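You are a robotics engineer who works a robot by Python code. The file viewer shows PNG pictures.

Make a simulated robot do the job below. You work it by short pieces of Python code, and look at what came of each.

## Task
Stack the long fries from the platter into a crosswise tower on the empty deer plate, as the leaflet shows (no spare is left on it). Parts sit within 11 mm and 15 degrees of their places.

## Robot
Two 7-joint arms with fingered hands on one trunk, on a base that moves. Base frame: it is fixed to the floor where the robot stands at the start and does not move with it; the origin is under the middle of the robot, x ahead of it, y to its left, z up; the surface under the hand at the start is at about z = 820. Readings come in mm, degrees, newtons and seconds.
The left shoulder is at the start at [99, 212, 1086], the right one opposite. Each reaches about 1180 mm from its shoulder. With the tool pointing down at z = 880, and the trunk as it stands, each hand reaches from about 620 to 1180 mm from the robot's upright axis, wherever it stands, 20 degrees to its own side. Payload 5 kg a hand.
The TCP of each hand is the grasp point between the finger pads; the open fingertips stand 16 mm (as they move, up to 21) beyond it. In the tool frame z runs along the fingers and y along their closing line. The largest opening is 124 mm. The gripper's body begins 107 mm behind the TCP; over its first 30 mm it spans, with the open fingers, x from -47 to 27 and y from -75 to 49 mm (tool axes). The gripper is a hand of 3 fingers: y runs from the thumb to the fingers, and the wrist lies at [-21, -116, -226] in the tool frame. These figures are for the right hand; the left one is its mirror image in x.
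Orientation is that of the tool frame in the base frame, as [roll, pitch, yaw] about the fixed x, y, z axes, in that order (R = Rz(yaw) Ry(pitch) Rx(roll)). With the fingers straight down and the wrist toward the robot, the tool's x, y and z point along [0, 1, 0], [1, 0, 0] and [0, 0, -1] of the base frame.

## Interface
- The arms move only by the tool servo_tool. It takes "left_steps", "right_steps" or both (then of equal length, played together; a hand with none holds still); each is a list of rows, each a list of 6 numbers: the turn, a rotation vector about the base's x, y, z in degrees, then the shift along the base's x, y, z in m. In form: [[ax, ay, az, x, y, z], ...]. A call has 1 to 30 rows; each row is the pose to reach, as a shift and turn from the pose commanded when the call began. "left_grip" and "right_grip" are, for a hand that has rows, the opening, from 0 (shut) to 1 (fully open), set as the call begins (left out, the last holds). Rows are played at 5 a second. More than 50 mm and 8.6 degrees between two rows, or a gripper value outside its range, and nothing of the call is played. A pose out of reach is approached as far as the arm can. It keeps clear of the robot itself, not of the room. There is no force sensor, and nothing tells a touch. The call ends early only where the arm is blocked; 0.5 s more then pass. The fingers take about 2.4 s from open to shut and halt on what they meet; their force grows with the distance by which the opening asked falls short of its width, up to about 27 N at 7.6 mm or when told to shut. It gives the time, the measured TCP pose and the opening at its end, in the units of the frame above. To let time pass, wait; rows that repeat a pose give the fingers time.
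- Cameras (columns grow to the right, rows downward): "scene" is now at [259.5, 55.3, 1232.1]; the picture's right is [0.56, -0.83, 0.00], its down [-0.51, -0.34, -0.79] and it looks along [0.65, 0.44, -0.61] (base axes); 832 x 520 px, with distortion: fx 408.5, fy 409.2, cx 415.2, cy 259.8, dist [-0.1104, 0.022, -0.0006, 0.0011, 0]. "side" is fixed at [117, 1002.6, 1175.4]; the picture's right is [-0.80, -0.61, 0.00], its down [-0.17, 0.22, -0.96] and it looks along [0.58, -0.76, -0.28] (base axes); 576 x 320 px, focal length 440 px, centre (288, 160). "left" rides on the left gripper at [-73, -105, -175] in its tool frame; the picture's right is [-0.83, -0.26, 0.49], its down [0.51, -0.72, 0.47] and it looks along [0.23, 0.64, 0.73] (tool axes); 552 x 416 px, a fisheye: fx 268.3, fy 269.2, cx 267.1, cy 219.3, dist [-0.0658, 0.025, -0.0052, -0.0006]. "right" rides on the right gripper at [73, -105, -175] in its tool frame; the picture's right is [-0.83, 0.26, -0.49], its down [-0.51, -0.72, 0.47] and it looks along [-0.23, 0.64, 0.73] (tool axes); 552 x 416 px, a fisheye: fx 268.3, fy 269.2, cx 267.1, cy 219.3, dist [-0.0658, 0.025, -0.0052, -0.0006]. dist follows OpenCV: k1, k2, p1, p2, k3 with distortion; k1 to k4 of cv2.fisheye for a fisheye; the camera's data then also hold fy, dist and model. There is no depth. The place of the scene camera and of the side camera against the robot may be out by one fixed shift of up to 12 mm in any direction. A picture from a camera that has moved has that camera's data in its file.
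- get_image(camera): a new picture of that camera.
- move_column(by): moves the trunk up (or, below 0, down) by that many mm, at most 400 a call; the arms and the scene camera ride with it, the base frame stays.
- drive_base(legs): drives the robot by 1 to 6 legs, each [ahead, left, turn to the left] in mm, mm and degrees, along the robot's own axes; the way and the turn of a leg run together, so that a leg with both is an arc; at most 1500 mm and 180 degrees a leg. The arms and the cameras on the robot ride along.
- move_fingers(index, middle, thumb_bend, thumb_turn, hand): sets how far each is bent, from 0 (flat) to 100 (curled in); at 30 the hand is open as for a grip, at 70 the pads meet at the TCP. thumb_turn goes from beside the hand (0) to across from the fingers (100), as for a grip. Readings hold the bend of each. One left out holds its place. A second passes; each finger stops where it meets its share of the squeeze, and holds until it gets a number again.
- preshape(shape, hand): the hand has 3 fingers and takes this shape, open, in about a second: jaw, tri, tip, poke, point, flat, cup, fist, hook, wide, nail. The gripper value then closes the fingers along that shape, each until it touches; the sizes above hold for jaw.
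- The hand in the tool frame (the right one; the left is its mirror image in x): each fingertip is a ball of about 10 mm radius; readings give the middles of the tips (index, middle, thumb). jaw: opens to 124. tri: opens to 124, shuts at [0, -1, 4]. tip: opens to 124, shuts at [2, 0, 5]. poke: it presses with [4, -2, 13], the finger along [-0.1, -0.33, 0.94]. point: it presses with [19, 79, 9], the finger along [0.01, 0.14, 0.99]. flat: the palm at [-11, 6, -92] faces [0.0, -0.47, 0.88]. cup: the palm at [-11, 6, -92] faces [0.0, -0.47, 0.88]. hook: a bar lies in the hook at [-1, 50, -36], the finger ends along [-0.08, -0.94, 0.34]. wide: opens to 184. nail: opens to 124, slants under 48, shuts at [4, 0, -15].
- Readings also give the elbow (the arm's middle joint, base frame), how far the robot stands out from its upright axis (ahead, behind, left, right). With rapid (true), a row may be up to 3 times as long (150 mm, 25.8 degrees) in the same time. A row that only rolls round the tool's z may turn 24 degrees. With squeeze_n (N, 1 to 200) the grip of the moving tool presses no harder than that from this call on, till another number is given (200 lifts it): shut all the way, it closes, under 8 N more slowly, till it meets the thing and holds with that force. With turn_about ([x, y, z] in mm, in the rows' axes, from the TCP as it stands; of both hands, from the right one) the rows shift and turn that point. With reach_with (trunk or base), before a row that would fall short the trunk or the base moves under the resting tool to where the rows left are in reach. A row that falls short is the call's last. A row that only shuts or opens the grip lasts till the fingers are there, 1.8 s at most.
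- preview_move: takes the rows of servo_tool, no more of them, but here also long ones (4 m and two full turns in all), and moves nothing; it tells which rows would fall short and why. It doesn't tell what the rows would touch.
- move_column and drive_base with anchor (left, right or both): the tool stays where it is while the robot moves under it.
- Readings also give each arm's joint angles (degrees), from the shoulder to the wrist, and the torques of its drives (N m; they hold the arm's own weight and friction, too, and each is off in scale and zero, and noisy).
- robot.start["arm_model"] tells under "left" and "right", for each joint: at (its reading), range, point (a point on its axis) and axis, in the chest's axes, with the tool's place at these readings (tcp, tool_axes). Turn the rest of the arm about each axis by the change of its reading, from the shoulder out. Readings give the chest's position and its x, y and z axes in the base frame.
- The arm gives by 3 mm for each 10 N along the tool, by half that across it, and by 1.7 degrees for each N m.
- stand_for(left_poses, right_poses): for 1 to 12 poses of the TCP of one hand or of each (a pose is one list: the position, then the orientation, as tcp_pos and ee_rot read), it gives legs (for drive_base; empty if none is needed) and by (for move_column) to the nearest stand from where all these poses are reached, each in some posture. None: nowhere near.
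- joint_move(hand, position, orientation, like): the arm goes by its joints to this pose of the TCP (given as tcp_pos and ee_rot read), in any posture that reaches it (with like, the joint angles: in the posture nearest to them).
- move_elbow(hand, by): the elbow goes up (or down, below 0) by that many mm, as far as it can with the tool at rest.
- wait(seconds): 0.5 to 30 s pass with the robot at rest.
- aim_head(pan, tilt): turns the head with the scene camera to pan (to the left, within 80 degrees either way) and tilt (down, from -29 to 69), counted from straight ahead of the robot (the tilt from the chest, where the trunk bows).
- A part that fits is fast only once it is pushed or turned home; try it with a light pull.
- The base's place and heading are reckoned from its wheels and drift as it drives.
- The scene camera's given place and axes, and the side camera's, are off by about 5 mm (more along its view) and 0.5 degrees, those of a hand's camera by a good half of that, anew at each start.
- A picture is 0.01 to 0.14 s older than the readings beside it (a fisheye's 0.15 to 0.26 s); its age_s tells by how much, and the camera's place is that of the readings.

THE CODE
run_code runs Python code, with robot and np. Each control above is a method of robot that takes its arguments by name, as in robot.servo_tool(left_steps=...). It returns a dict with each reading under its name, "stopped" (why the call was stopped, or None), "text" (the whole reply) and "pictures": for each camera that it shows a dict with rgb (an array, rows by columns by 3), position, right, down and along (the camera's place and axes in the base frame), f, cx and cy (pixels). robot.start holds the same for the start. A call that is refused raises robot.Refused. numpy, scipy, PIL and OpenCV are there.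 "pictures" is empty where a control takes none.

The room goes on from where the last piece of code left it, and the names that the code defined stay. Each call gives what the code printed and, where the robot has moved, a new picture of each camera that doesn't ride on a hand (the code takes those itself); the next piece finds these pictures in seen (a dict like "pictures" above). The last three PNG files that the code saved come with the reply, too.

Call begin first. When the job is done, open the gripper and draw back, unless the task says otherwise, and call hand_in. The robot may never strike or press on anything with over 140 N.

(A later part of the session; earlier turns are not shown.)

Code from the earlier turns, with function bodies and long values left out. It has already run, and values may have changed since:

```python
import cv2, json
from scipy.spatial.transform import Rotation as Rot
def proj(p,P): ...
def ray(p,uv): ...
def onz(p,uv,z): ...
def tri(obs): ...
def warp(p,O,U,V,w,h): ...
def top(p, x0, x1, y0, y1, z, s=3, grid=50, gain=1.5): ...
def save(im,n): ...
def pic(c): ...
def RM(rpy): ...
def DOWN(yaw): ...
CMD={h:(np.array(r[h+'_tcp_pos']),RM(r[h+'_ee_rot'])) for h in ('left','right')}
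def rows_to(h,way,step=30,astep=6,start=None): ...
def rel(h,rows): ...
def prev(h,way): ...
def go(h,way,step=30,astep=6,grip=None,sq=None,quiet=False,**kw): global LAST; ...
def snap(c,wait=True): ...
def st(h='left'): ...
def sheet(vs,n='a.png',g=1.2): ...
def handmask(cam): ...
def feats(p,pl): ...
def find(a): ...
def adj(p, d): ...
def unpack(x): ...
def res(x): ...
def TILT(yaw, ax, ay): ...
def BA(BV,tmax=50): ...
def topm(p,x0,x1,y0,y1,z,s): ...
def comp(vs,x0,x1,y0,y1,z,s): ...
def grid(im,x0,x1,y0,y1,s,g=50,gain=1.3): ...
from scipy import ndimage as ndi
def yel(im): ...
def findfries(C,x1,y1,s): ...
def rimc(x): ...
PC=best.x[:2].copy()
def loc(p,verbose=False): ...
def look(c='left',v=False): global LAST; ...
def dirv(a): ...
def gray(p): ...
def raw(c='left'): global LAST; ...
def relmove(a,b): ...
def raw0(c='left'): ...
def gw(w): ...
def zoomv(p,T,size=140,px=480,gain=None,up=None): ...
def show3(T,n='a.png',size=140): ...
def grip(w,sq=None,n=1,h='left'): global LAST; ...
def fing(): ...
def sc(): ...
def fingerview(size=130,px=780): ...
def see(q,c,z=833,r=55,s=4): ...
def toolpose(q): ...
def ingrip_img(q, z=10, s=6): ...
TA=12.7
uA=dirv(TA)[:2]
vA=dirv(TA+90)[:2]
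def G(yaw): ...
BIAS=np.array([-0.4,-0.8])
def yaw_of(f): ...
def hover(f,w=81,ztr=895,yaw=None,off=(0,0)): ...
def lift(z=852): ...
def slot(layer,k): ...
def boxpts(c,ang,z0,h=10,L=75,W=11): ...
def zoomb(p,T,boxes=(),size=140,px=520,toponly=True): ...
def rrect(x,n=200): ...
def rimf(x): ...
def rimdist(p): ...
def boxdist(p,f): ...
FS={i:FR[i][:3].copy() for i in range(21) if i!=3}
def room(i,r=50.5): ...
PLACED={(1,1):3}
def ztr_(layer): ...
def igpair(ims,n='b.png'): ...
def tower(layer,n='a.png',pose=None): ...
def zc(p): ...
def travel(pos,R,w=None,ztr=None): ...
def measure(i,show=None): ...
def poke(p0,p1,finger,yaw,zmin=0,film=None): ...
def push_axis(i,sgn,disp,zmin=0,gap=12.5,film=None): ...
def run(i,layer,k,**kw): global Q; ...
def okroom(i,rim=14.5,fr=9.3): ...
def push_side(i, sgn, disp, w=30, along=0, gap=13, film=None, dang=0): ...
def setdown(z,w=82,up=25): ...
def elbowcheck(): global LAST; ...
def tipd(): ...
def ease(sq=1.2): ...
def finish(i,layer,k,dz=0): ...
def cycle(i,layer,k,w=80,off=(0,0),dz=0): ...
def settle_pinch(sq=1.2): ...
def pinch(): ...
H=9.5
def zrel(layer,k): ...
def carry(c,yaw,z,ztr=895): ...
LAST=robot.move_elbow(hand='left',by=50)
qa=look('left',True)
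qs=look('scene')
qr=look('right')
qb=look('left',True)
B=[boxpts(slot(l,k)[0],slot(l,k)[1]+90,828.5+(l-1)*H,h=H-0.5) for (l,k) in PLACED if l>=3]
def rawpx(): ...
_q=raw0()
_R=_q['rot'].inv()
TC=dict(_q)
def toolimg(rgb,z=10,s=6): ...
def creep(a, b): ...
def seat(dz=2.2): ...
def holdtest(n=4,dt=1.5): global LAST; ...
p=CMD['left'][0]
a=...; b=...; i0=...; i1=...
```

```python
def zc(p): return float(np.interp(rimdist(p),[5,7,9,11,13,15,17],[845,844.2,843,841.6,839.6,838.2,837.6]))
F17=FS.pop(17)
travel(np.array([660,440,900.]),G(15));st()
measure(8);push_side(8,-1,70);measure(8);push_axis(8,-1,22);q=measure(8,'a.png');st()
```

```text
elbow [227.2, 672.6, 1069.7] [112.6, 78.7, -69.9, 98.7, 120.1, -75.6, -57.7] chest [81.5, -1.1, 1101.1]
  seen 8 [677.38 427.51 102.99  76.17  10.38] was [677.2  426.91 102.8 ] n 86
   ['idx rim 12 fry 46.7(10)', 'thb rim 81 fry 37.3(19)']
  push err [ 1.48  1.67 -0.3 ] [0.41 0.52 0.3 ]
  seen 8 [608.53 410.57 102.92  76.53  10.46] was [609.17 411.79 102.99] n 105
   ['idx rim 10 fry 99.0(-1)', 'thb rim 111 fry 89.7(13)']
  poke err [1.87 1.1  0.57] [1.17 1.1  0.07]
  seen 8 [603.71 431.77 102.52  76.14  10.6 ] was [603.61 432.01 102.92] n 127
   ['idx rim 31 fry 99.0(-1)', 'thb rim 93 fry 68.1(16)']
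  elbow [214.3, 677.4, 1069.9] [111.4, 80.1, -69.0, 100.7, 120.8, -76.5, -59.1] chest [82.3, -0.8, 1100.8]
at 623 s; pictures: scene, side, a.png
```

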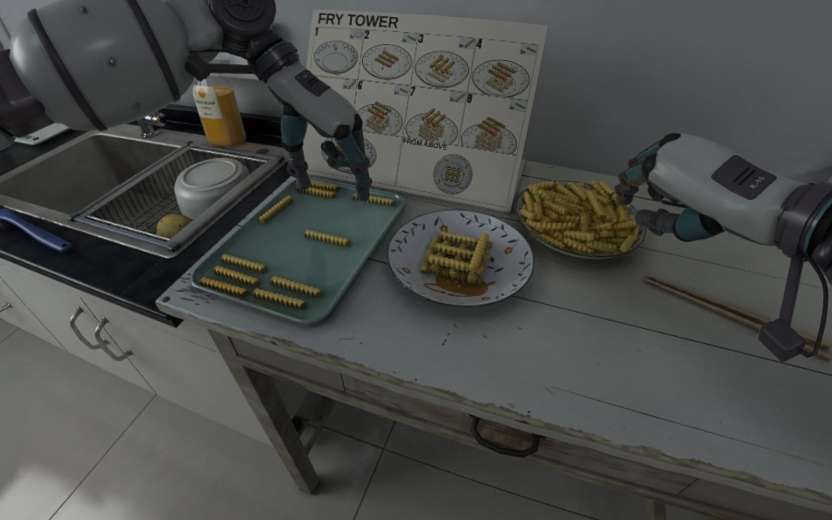

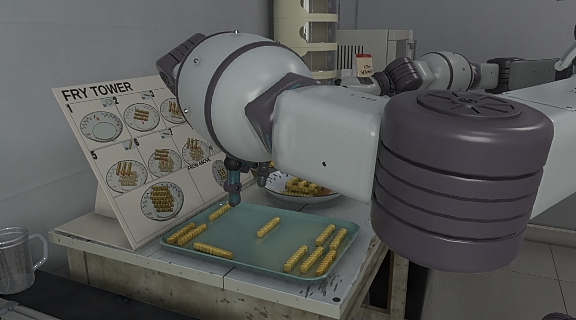

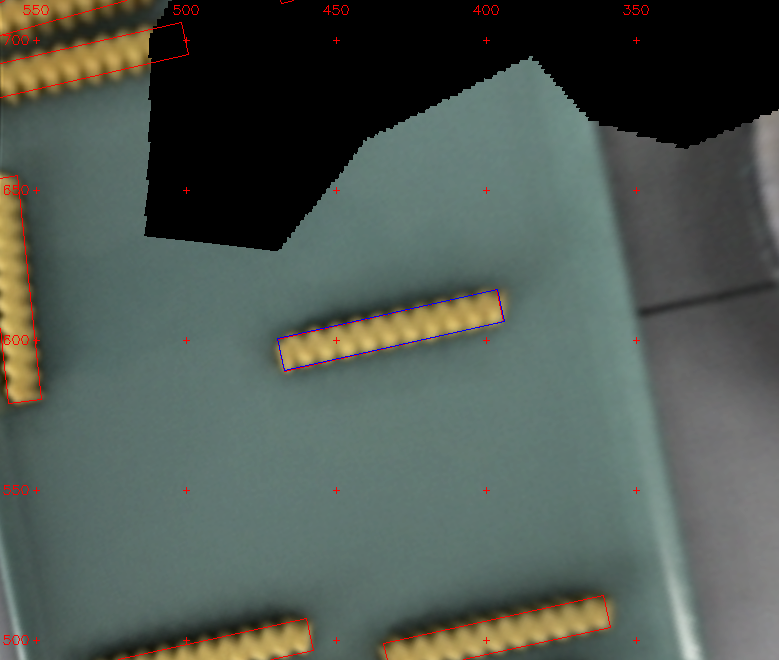

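```python
def arc(p1,R1,ztop,v=110,wv=28,vz=45):
    # eased path: up, across, down; returns waypoints one row apart
    p0,R0=CMD['left'];p1=np.array(p1,float);rv=(R1*R0.inv()).as_rotvec()
    S=lambda t:0.5-0.5*np.cos(np.pi*np.clip(t,0,1))
    T1=max(0.6,(ztop-p0[2])/vz) if ztop>p0[2]+0.5 else 0.0;ztop=max(ztop,p0[2])
    T2=max(0.8,np.linalg.norm(p1[:2]-p0[:2])/v,np.degrees(np.linalg.norm(rv))/(wv*0.93));T3=max(0.8,(ztop-p1[2])/(vz*0.8))
    t2=max(0,T1-0.25);t3=t2+T2-0.1;W=[]
    for t in np.arange(0.2,t3+T3+0.2,0.2):
        s=S((t-t2)/T2);z=p0[2]+(ztop-p0[2])*(S(t/T1) if T1 else 1)-(ztop-p1[2])*S((t-t3)/T3)
        W.append((np.r_[p0[:2]+(p1[:2]-p0[:2])*s,z],Rot.from_rotvec(rv*s)*R0,49))
    return W
def goarc(*a,**k): go('left',arc(*a,**k),astep=8.5,quiet=True)
def lowpinch():
    for attempt in range(3):
        p=CMD['left'][0]
        go('left',[((p[0],p[1],845),None,5),((p[0],p[1],840.6+0.4*attempt),None,2)],quiet=True);grip(60,1.2,n=7)
        if tipd()<96.5:
            seat();i0=rawpx();go('left',[((p[0],p[1],842),None,1.8),((p[0],p[1],845),None,1.5)],quiet=True)
            a,b=holdtest(1,1.5);c=creep(i0,b);print('  lift shift',c,'tips',round(tipd(),1))
            if np.abs(c).max()<0.8 and np.abs(creep(a,b)).max()<0.05 and tipd()>90.5: return True
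            print('  weak hold');go('left',[((p[0],p[1],841.5),None,2)],quiet=True);grip(80,n=4);return False
        print('  halted');grip(80,n=2);go('left',[((p[0],p[1],846),None,3)],quiet=True)
    return False
DEEP=3.2
def regrip(sup=8,turn=30):
    g=FS[sup];yw=yaw_of(g)+turn;c=g[:2]+BIAS+dirv(yw-90)[:2]*1.3
    goarc((*c,854.5),G(yw),859,v=70)
    if tipd()<90: print('lost on hop');return False
    go('left',[((*c,851.8),None,1.5),((*c,850.8),None,1)],quiet=True);z1=LAST['left_tcp_pos'][2];i0=rawpx()
    grip(80,n=4);c=c-dirv(yw-90)[:2]*1.0
    z=850.9-DEEP
    for k in range(3):
        go('left',[((*c,z),None,1.7),((*c,z),None)],quiet=True)
        if LAST['left_tcp_pos'][2]<850.9-DEEP+0.9: break
        z-=0.8
    grip(60,1.8,n=7);z2=LAST['left_tcp_pos'][2];i1=rawpx()
    go('left',[((*c,z+5),None,1.7)],quiet=True);a,b=holdtest(1,1.5)
    print('  regrip z',z1,z2,'tips',round(tipd(),1),'w',LAST['left_gripper_width'],'lift shift',creep(i1,b))
    save(np.clip(np.vstack([toolimg(x)[60:240] for x in (i0,i1,b)])*1.4,0,255).astype(np.uint8),'b.png')
    return (tipd()>92 and np.abs(creep(a,b)).max()<0.06) and z2
measure(16);hover(FS[16])
if lowpinch():
    zg=regrip();print(zg)
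show3(np.r_[CMD['left'][0][:2],840],size=120)
```

```text
seen 16 [617.41 557.9    6.31  76.53  10.59] was [617.25 557.84   6.31] n 345
   ['idx rim 28 fry 13.3(19)', 'thb rim 18 fry 78.0(13)']
  seat z 841.2 -> 841.0 w 73.1 -> 73.0 tips 93.0
   t 635.7 w 73.0 [-0.    0.   -0.01 -0.01]
  lift shift [-0.18 -0.28 -0.2  -0.32] tips 93.0
   t 647.5 w 72.6 [-0.33  0.13  0.01  0.19]
  regrip z 851.8 847.6 tips 93.1 w 72.6 lift shift [-0.35 -0.03 -0.5  -0.12]
False
at 648 s; pictures: scene, side, b.png, a.png
```

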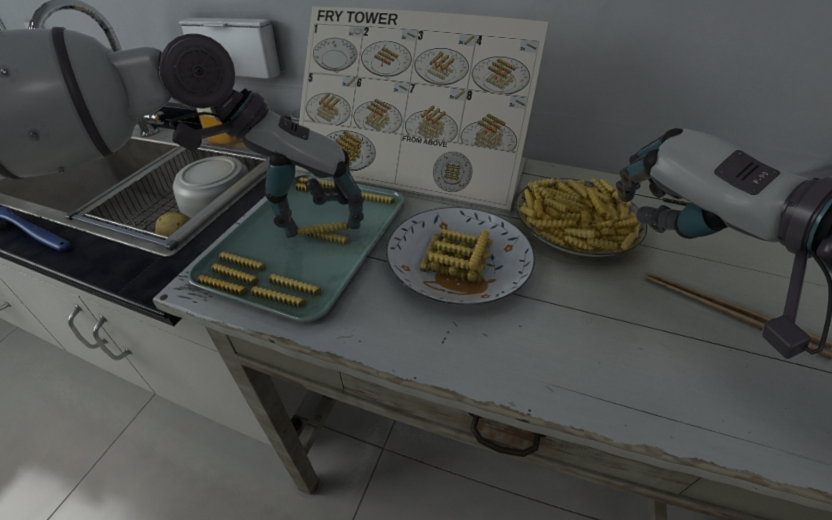

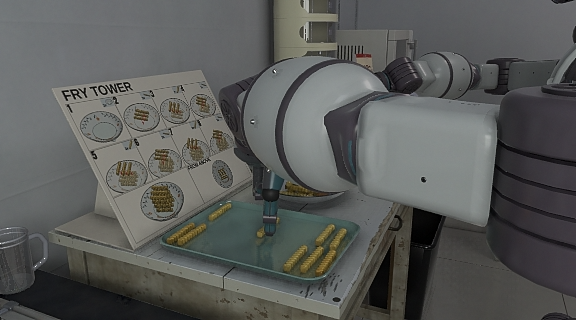

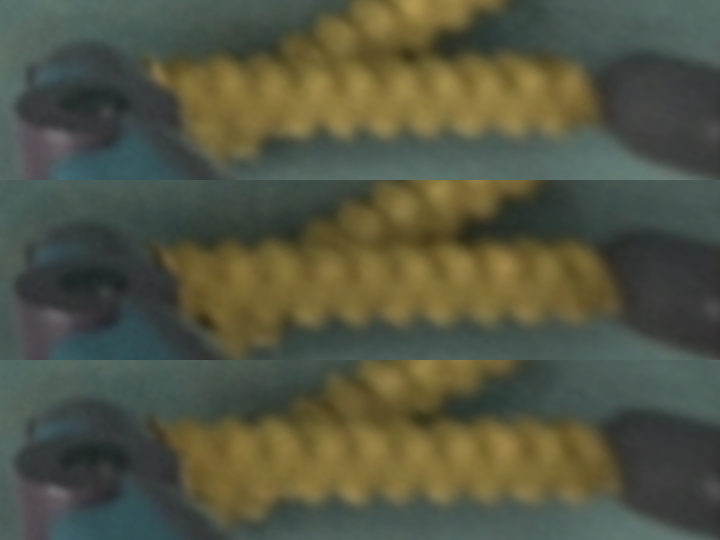

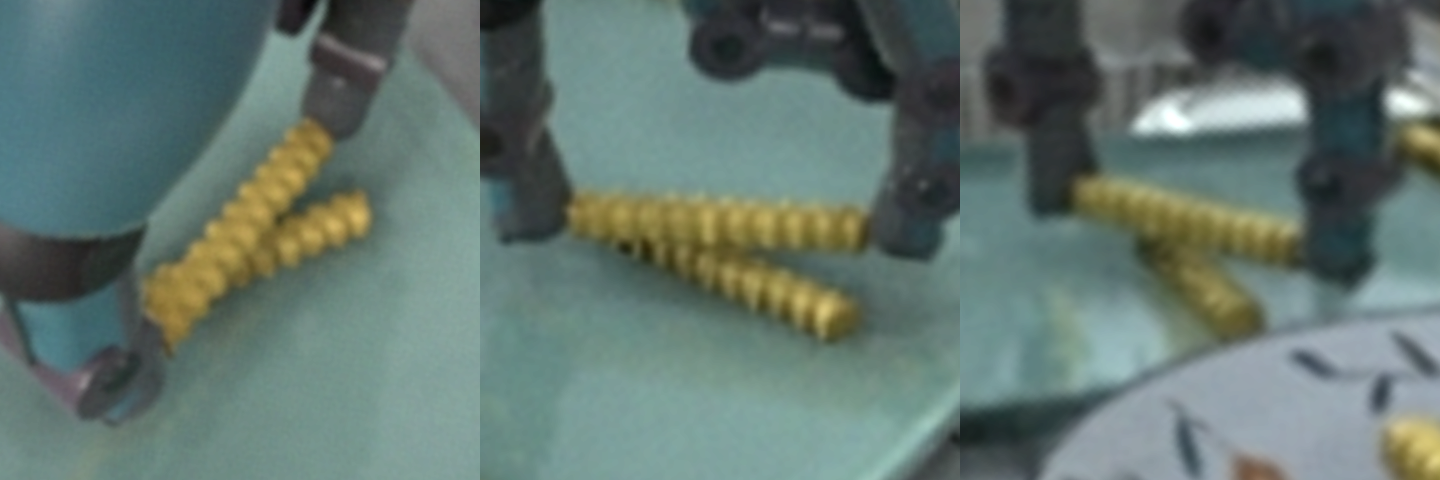

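```python
p=CMD['left'][0].copy();R=CMD['left'][1]
goarc((p[0]+45,p[1]+25,850),R,858)
a,b=holdtest(3,1.5)
p=CMD['left'][0].copy()
go('left',[(p+[0,0,20],None,20),(p+[25,0,20],None,25),(p+[0,25,20],None,35),(p+[0,0,20],None,25),(p,None,20)],quiet=True)
LAST=robot.wait(seconds=1);print(creep(a,rawpx()));fing()
show3(np.r_[CMD['left'][0][:2],840],size=120)
```

```text
t 651.6 w 72.6 [ 0.18  0.03 -0.03 -0.03]
   t 653.1 w 72.6 [ 0.05 -0.02  0.04  0.  ]
   t 654.6 w 72.6 [ 0.55  0.14 -0.19 -0.22]
[0.27 0.13 0.2  0.08]
  w 72.5 [-0.3, 46.2, 5.4] [-0.8, -47.5, 4.4] [46.0, 95.0, 47.0, 100.0] [648.8, 455.8, 849.8] 657.3
at 657 s; pictures: scene, side, a.png
```

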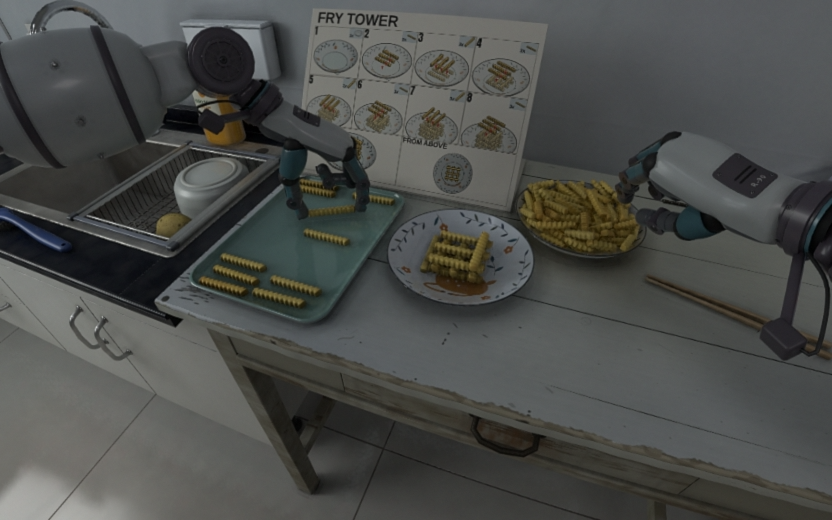

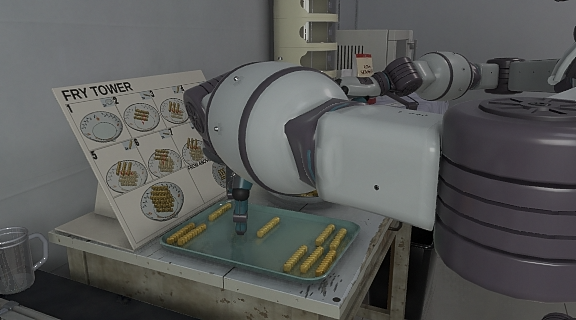

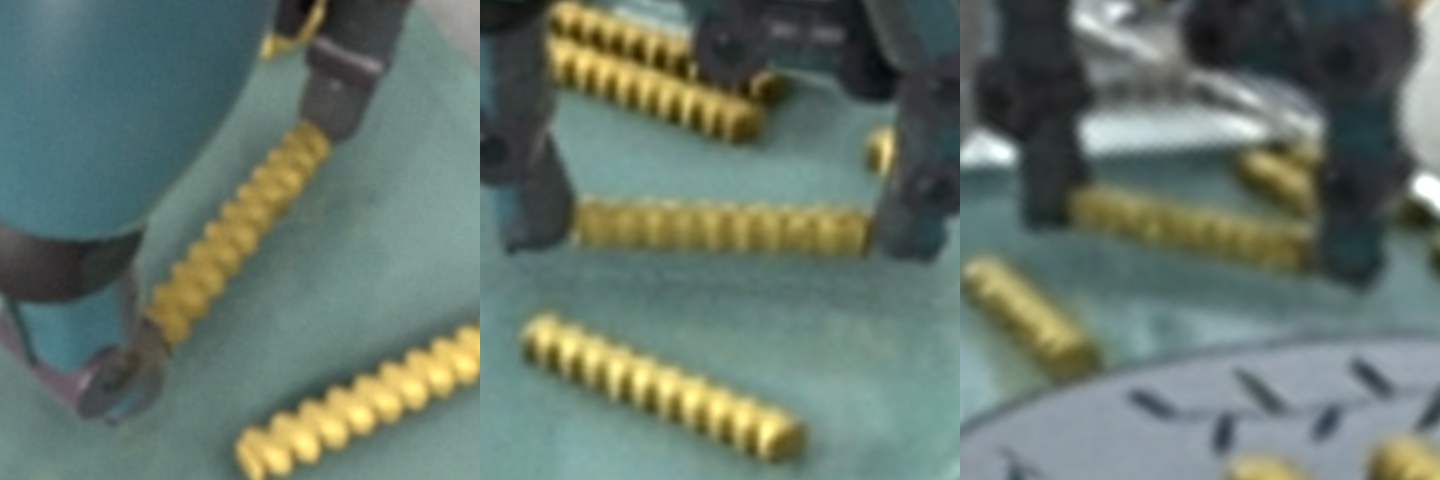

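```python
i0=rawpx()
g=FS[8];yw=yaw_of(g)+30;c=g[:2]+BIAS+dirv(yw-90)[:2]*0.8;n=dirv(yw)[:2]
goarc((*(c+n*2.5),854),G(yw),858,v=70);fl=[];ti=[toolimg(i0)[60:240]]
for dn,z in ((2.5,851),(1.5,849.8),(0,848.8),(-1.5,848.2)):
    go('left',[((*(c+n*dn),z),None,1)],quiet=True);a=raw();print(LAST['left_tcp_pos']);ti.append(toolimg(a['rgb'])[60:240]);fl.append(np.vstack([zoomv(sc(),np.r_[c,838],110,380),zoomv(raw0('right'),np.r_[c,838],110,380)]))
save(np.hstack(fl),'a.png');save(np.clip(np.vstack(ti)*1.4,0,255).astype(np.uint8),'b.png')
```

```text
[607.0, 434.5, 851.7]
[606.1, 432.0, 850.4]
[606.3, 432.7, 849.5]
[603.9, 430.0, 847.9]
at 664 s; pictures: scene, side, a.png, b.png
```

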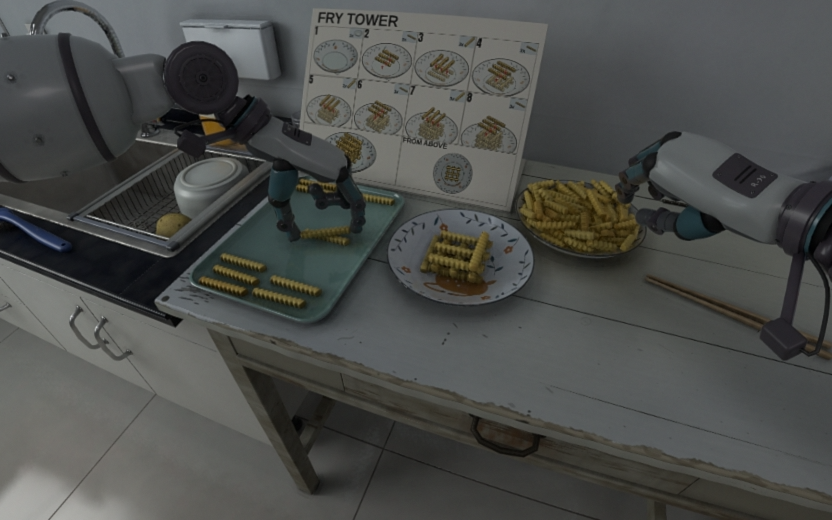

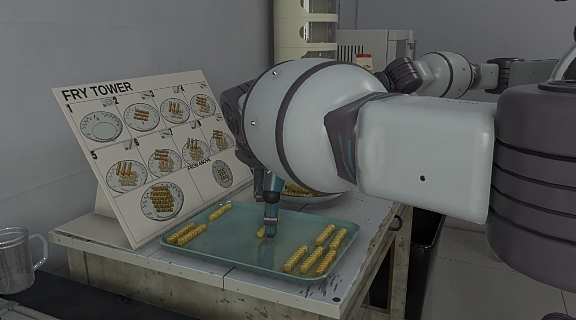

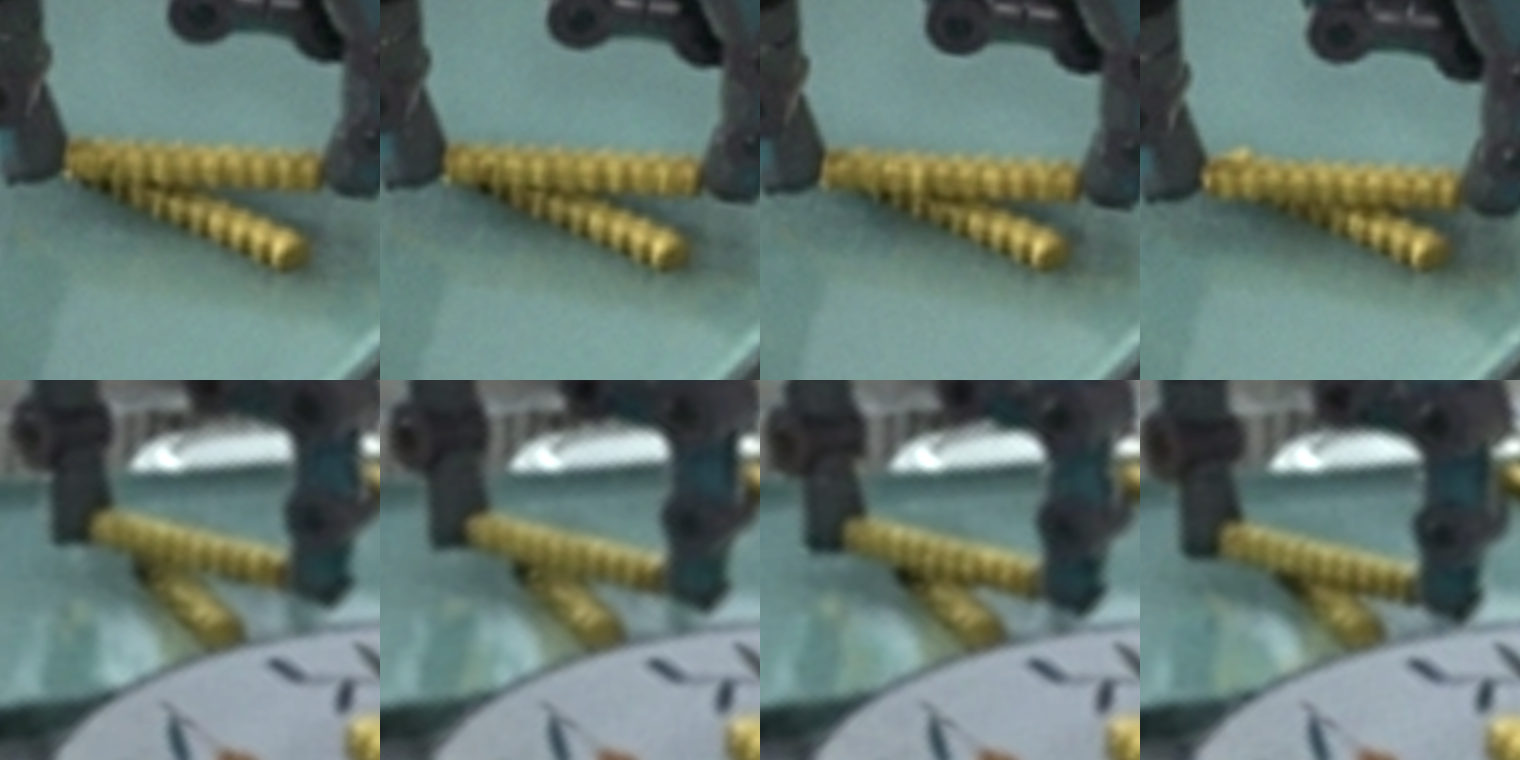

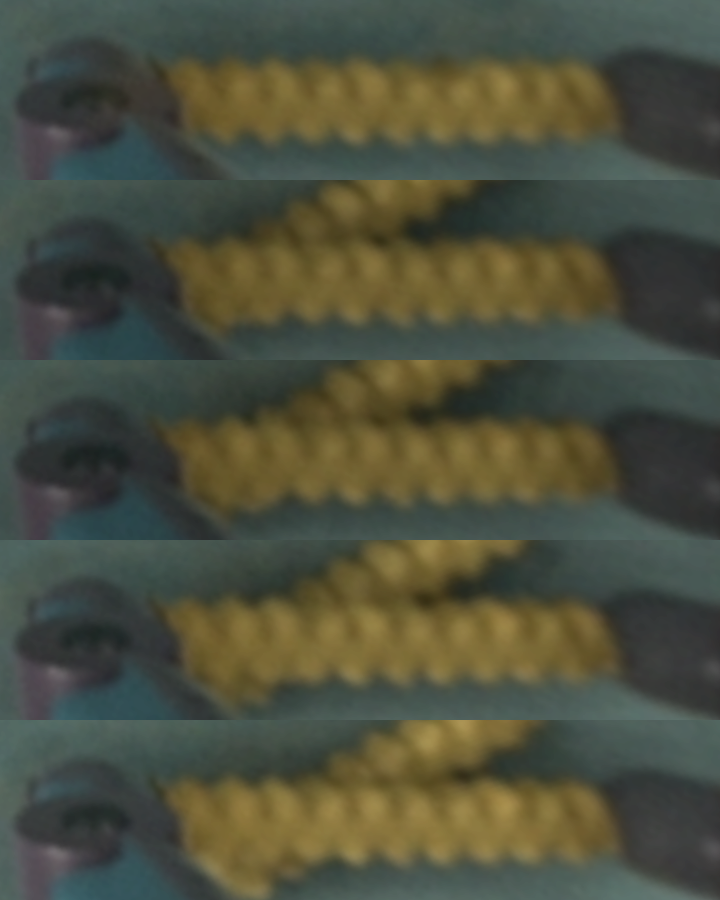

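```python
def repinch(c,zt=849.3):
    p=CMD['left'][0];z=zt
    for k in range(5):
        go('left',[((*c,z),None,1.7),((*c,z),None)],quiet=True);e=LAST['left_tcp_pos'][2]-zt
        if abs(e)<0.6: break
        z-=np.clip(e,-1,1)
    i0=rawpx();grip(60,1.5,n=7);z2=LAST['left_tcp_pos'][2];i1=rawpx()
    go('left',[((*c,zt+4),None,2)],quiet=True)
    goarc((*(c+uA*40+vA*10),856),CMD['left'][1],857,v=60);a,b=holdtest(1,1.5)
    print('  regrip z',z2,'tips',round(tipd(),1),'w',LAST['left_gripper_width'],'lift shift',creep(i1,b))
    im=np.clip(np.vstack([toolimg(x)[60:240] for x in (i0,i1,b)])*1.5,0,255).astype(np.uint8)
    for k in range(3): cv2.line(im,(0,90+180*k),(720,90+180*k),(255,0,0),1)
    T=np.r_[CMD['left'][0][:2],845]
    save(np.hstack([im,zoomv(sc(),T,110,540)]),'b.png')
    return z2
grip(80,n=4);p=CMD['left'][0];go('left',[((p[0],p[1],853),None,3)],quiet=True)
zg=repinch(p[:2]+n*0.3)
```

```text
t 674.3 w 72.4 [0.02 0.01 0.02 0.02]
  regrip z 849.1 tips 91.6 w 72.4 lift shift [ 0.25 -0.13 -0.2  -0.06]
at 674 s; pictures: scene, side, b.png
```

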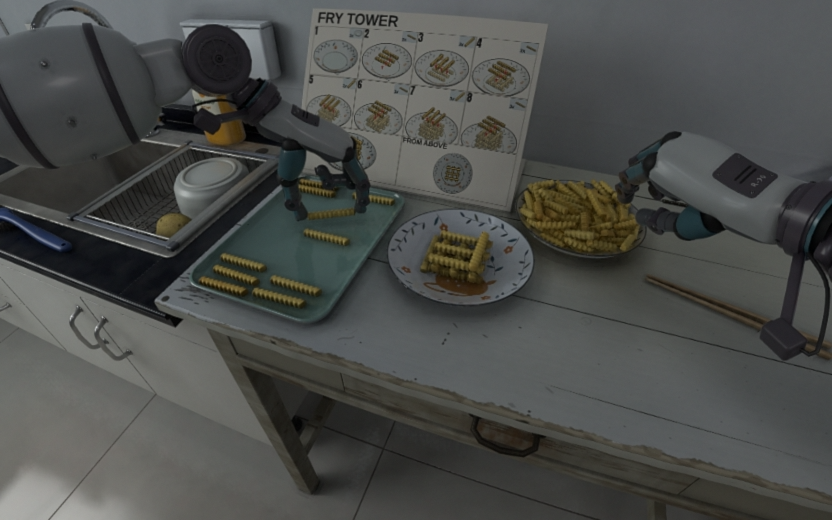

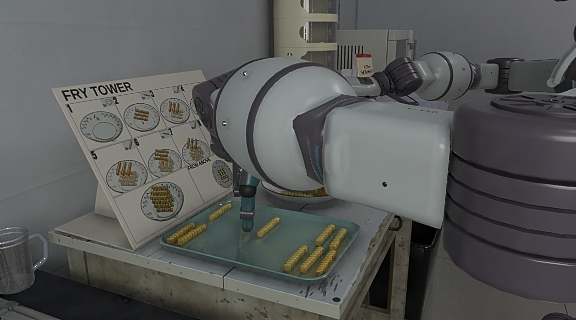

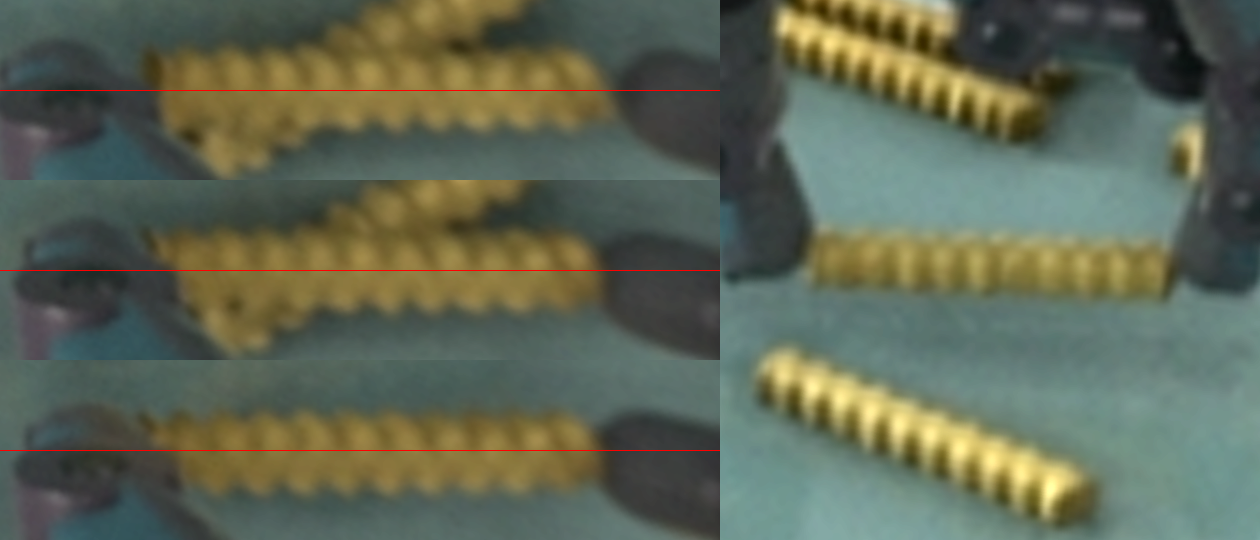

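```python
def deliver(i,layer,k,zg,dz=0):
    c,yw=slot(layer,k);z=zg+828.7+H*(layer-1)-834.9+dz
    c=np.array(c)+BIAS+dirv(yw-90)[:2]*(1.3 if yw<50 else 0.6)+(np.array([-0.8,0]) if yw<50 else 0)
    w1=LAST['left_gripper_width'];a=raw0()
    ztop=max(890,z+20)
    go('left',[((*CMD['left'][0][:2],max(872,ztop-18)),None,9)],quiet=True)
    goarc((*c,z+5),G(yw),ztop)
    w3=LAST['left_gripper_width'];print('  over',LAST['left_tcp_pos'],'w',w3,LAST['clock'])
    if w1-w3>4: print('lost');return False
    b=raw0();setdown(z);PLACED[(layer,k)]=i;FS.pop(i,None);return True
if deliver(16,4,0,zg): Q=tower(4)
st()
```

```text
over [661.8, 231.2, 876.7] w 72.3 679.0
  down [662.1, 231.4, 872.3] cmd [660.77 229.94 871.4 ] w 72.1 680.1
  elbow [316.8, 638.5, 1052.8] [113.1, 66.6, -65.2, 134.1, 57.9, -93.8, 73.9] chest [82.7, 0.4, 1098.2]
at 686 s; pictures: scene, side, c.png, a.png
```

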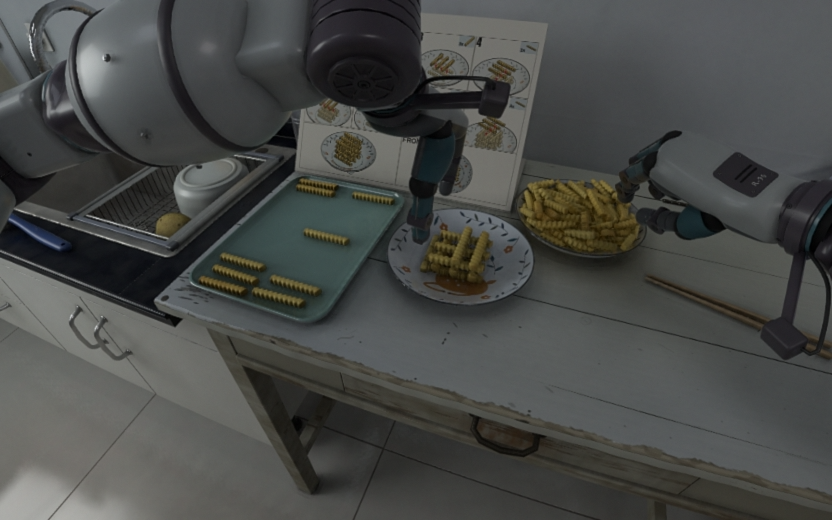

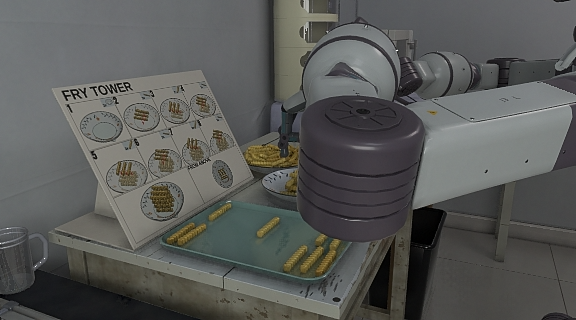

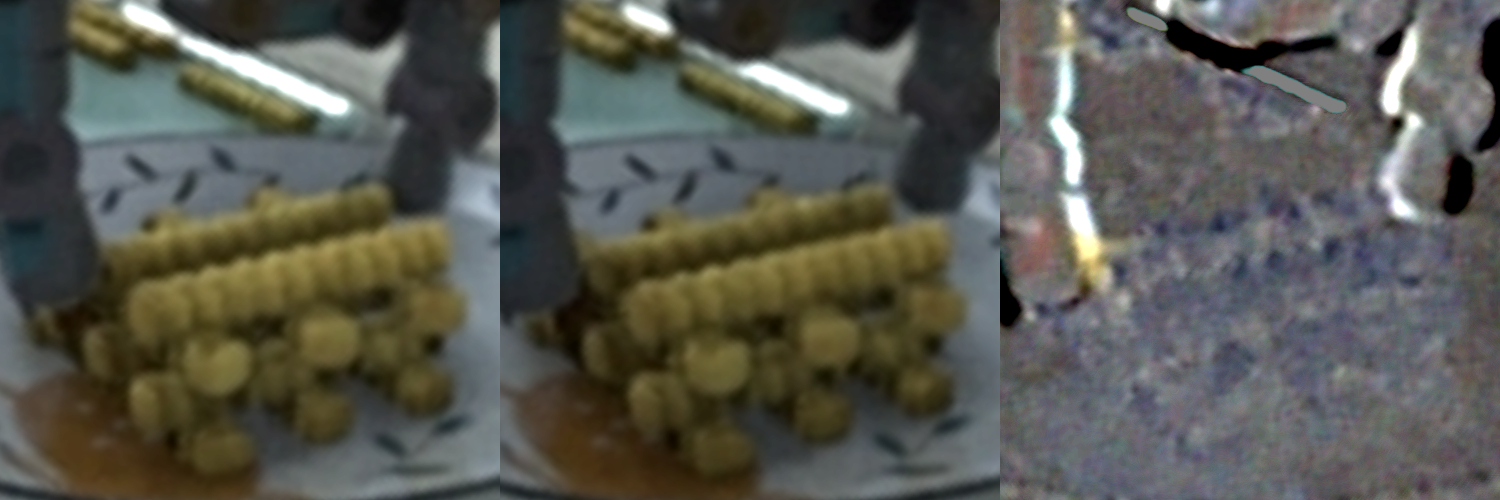

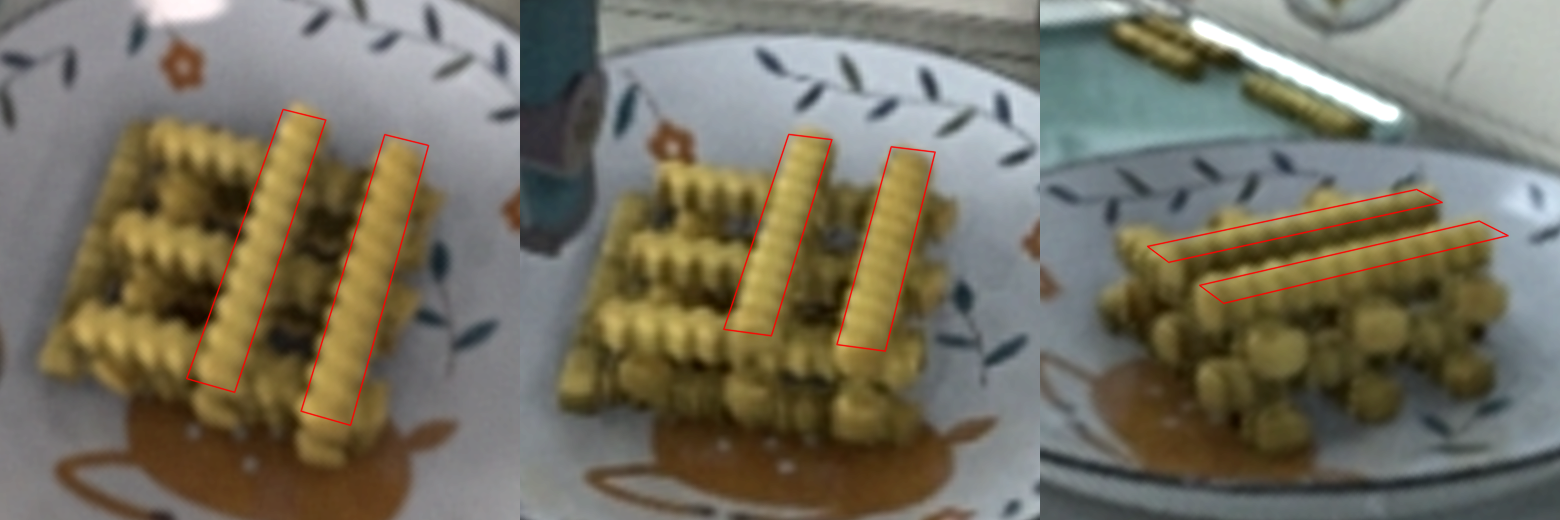

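```python
f17=np.array([654.0,274.7,13.8]);yw=103.8;c=f17[:2]-dirv(13.8)[:2]*1.3+np.array([-0.6,-0.3])
R17=TILT(yw,-1.8,0)
travel(np.r_[c,885],R17,w=80);go('left',[((*c,866),None,6),((*c,858),None,3)]);q0=look('left',True);fing()
show3(np.r_[c,845],'a.png',140)
go('left',[((*c,851),None,2)]);q=look('left',True)
show3(np.r_[c,845],'b.png',140)
im=np.clip(toolimg(q['rgb'],z=14)*1.4,0,255).astype(np.uint8);cv2.line(im,(0,150),(720,150),(255,0,0),1);save(im,'c.png')
```

```text
left [653.1, 274.9, 858.1] [178.1, 0.2, 103.9] err [1.  0.8 0.1] w 81.3
loc n 369 334 d [ 0.03 -0.01 -0.07  0.19 -0.36 -0.29] tcp [653.32 274.57 858.63]
  w 81.3 [0.3, 50.1, 5.1] [-1.4, -51.9, 3.4] [43.0, 93.0, 44.0, 99.0] [653.1, 275.0, 858.3] 689.5
left [653.0, 274.7, 851.8] [178.0, 0.2, 103.9] err [0.9 0.6 0.8] w 81.3
loc n 366 339 d [-0.04 -0.13  0.04 -0.47  0.05  0.28] tcp [652.92 275.6  852.02]
at 691 s; pictures: scene, side, a.png, b.png, c.png
```

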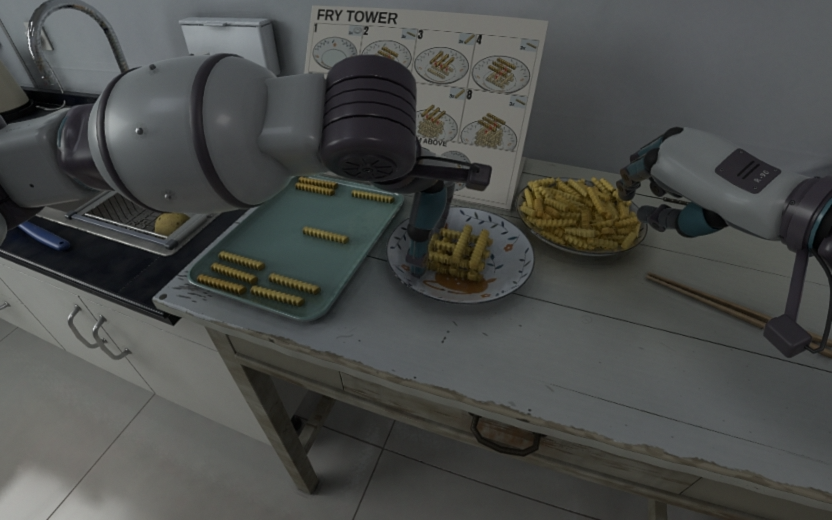

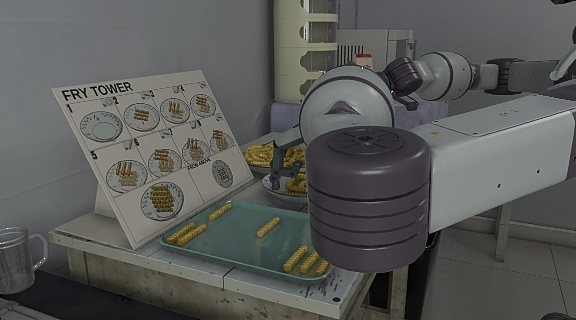

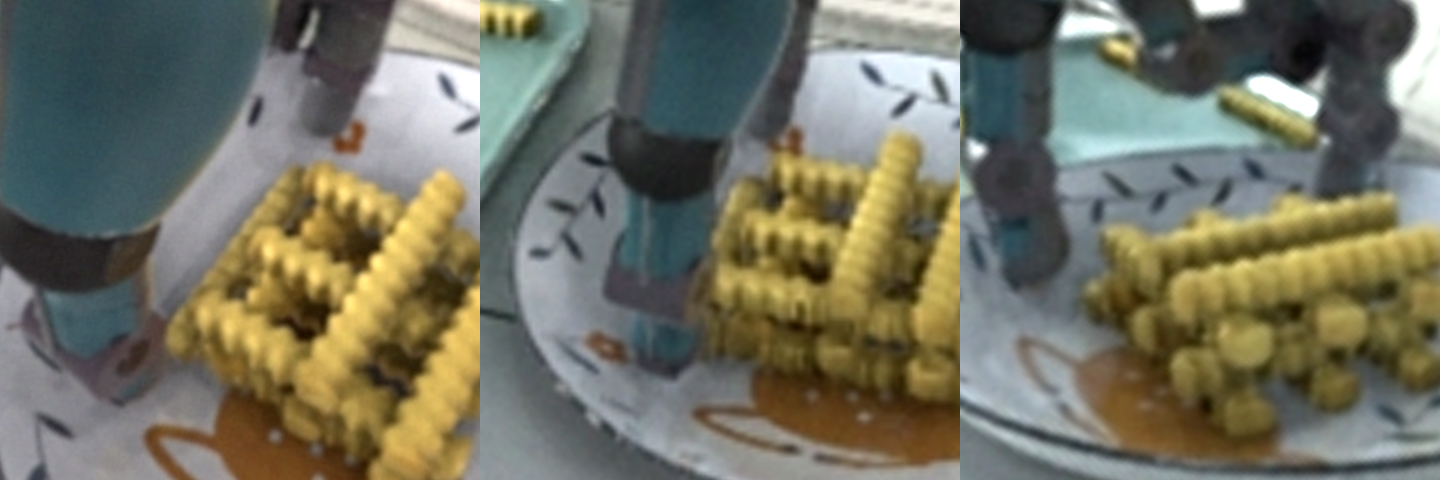

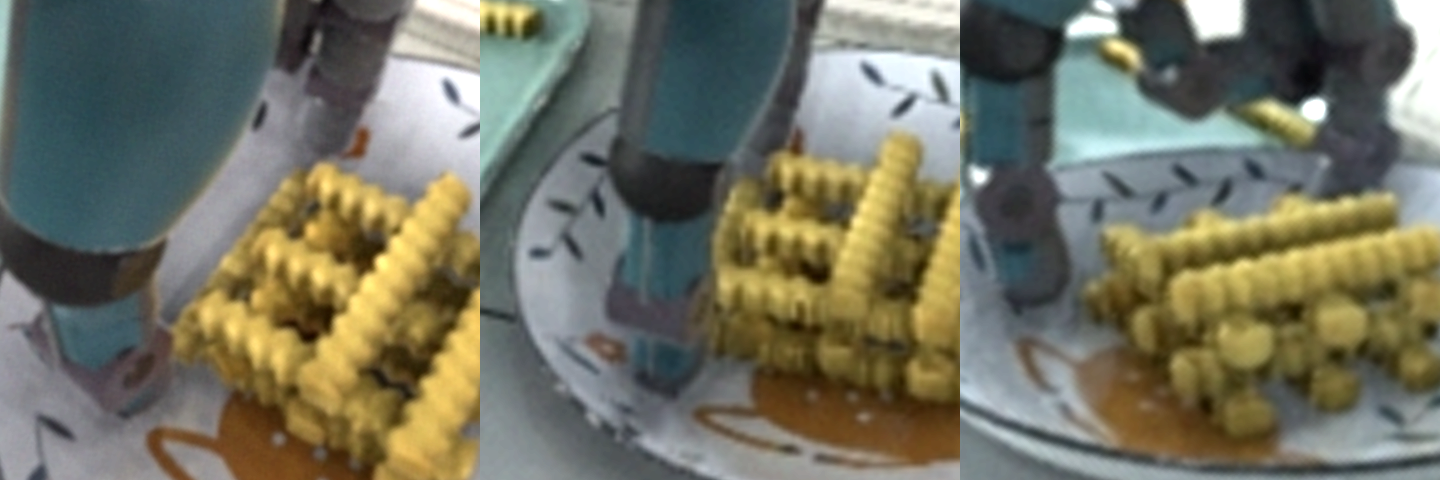

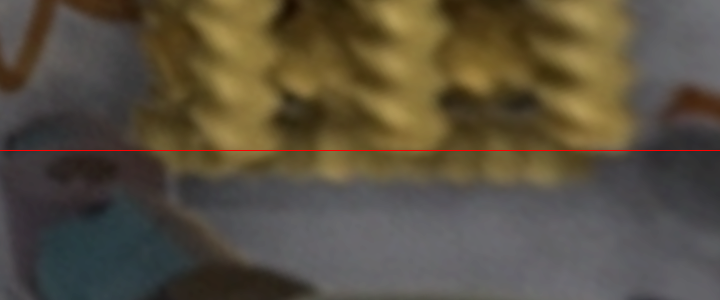

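```python
go('left',[((*c,849.3),None,1.5)]);grip(60,1.2,n=7);fing()
c2=c-dirv(13.8)[:2]*1.5
go('left',[((*c2,847.5),None,1.2),((*c2,845.6),None,1.0),((*c2,845.6),None)]);fing();q=look('left',True)
show3(np.r_[c,845],'a.png',140)
c3=c2+vA*1.5
go('left',[((*c3,848.5),None,1.5),((*c3,851.5),None,1.5)]);fing();LAST=robot.wait(seconds=2);fing()
show3(np.r_[c,845],'b.png',140)
```

```text
left [652.4, 275.0, 851.2] [178.1, 0.2, 103.9] err [0.3 0.9 1.9] w 81.6
  w 60.8 [0.0, 38.5, 4.4] [-0.4, -41.6, 2.8] [50.0, 94.0, 50.0, 100.0] [653.1, 274.3, 849.7] 693.5
left [653.2, 273.3, 847.2] [178.0, 0.0, 103.8] err [ 2.5 -0.4  1.6] w 60.1
  w 60.1 [0.0, 38.5, 4.4] [-0.2, -41.5, 2.5] [50.0, 94.0, 50.0, 100.0] [653.2, 273.3, 847.2] 694.7
loc n 369 338 d [ 0.08 -0.05 -0.01  0.29 -0.79 -0.67] tcp [653.71 272.72 848.02]
left [650.9, 275.7, 852.2] [178.2, 0.2, 103.8] err [0.5 0.5 0.7] w 60.1
  w 60.1 [0.0, 40.1, 4.6] [-0.2, -41.3, 4.4] [50.0, 93.0, 50.0, 100.0] [650.9, 275.7, 852.2] 696.6
  w 60.1 [0.0, 40.1, 4.6] [-0.2, -41.3, 4.4] [50.0, 93.0, 50.0, 100.0] [650.9, 275.6, 852.1] 698.6
at 699 s; pictures: scene, side, a.png, b.png
```

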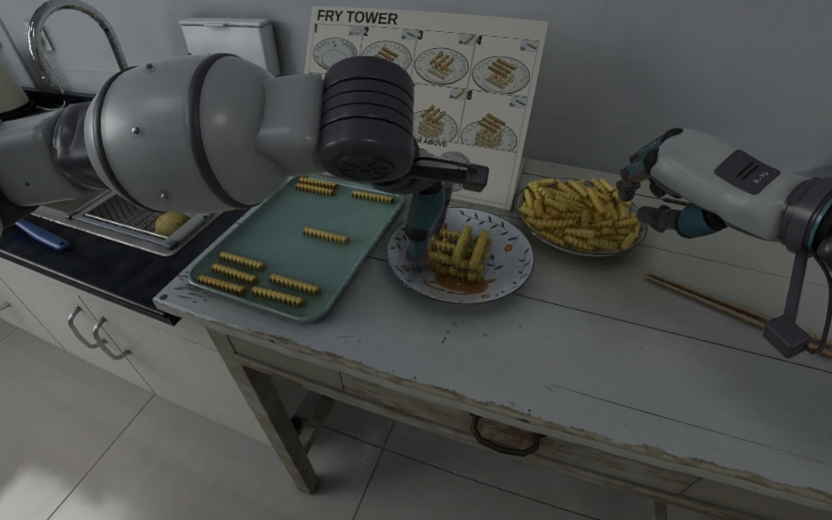

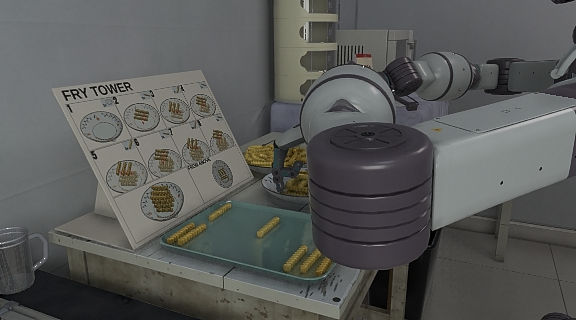

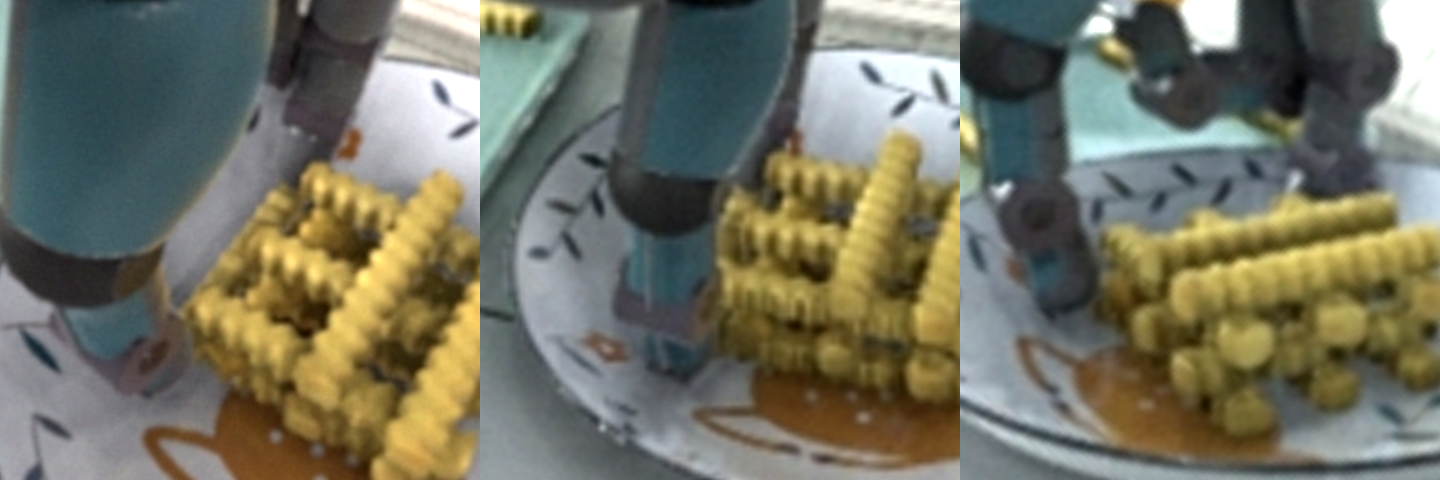

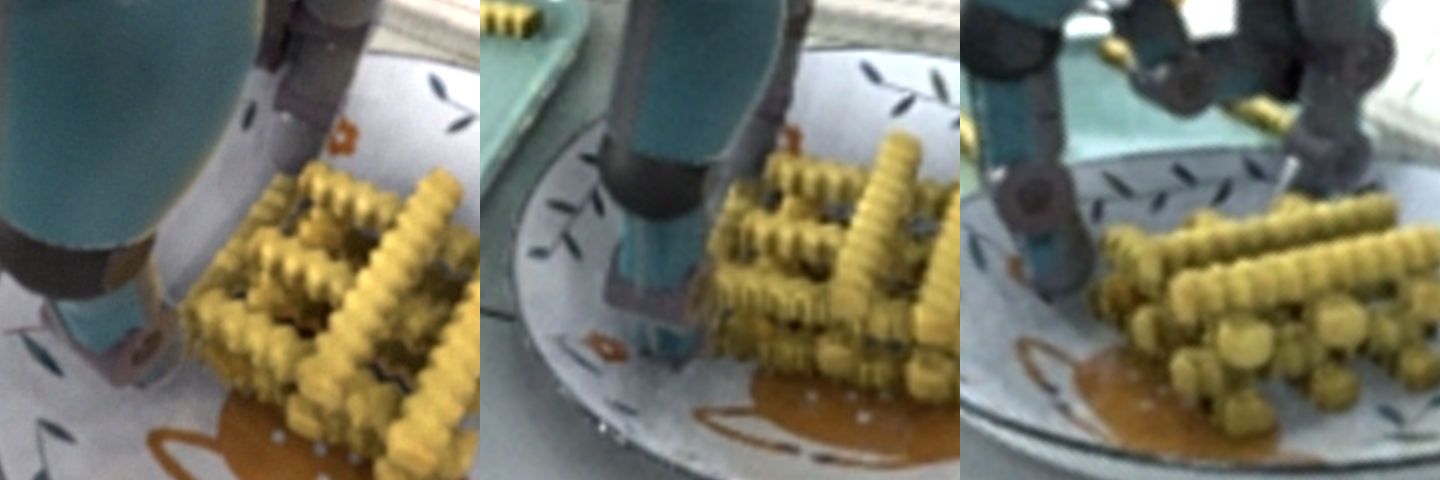

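```python
p=CMD['left'][0];go('left',[((*(p[:2]+vA*2),856),None,2)],quiet=True);grip(80,n=4)
go('left',[((*(p[:2]+vA*6),880),None,6),((*(p[:2]+vA*10),915),None,15)],quiet=True)
def ttop(q,z,r=100,s=5,c=(0,0),gain=1.4):
    O=np.r_[PC+uA*(r+c[0])+vA*(r+c[1]),z]
    im=np.clip(warp(q,O,np.r_[-vA/s,0],np.r_[-uA/s,0],2*r*s,2*r*s)*gain,0,255).astype(np.uint8)
    for a in range(-200,201,20):
        for b in range(-200,201,20): cv2.drawMarker(im,(int((r+c[1]-b)*s),int((r+c[0]-a)*s)),(255,0,0),cv2.MARKER_CROSS,6,1)
        cv2.putText(im,str(a),(2,int((r+c[0]-a)*s)+4),0,0.4,(255,0,0),1);cv2.putText(im,str(a),(int((r+c[1]-a)*s)-10,12),0,0.4,(255,0,0),1)
    return im
go('left',[((*(PC+vA*115+uA*75),915),G(TA+90))],quiet=True);qa=look('left',True)
go('left',[((*(PC+vA*150+uA*10),905),G(TA+70))],quiet=True);qb=look('left',True)
save(np.hstack([ttop(q,837.5,70,5,(0,20)) for q in (qa,qb)]),'a.png');print(qa['position'],qb['position'])
```

```text
loc n 433 403 d [-0.08  0.   -0.03 -0.21 -0.31 -0.33] tcp [708.61 359.8  916.88]
loc n 396 373 d [ 0.   -0.05  0.07  0.12  0.19  0.35] tcp [639.67 379.96 907.03]
[ 620.17  264.96 1082.85] [ 522.41  319.84 1073.26]
at 707 s; pictures: scene, side, a.png
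```

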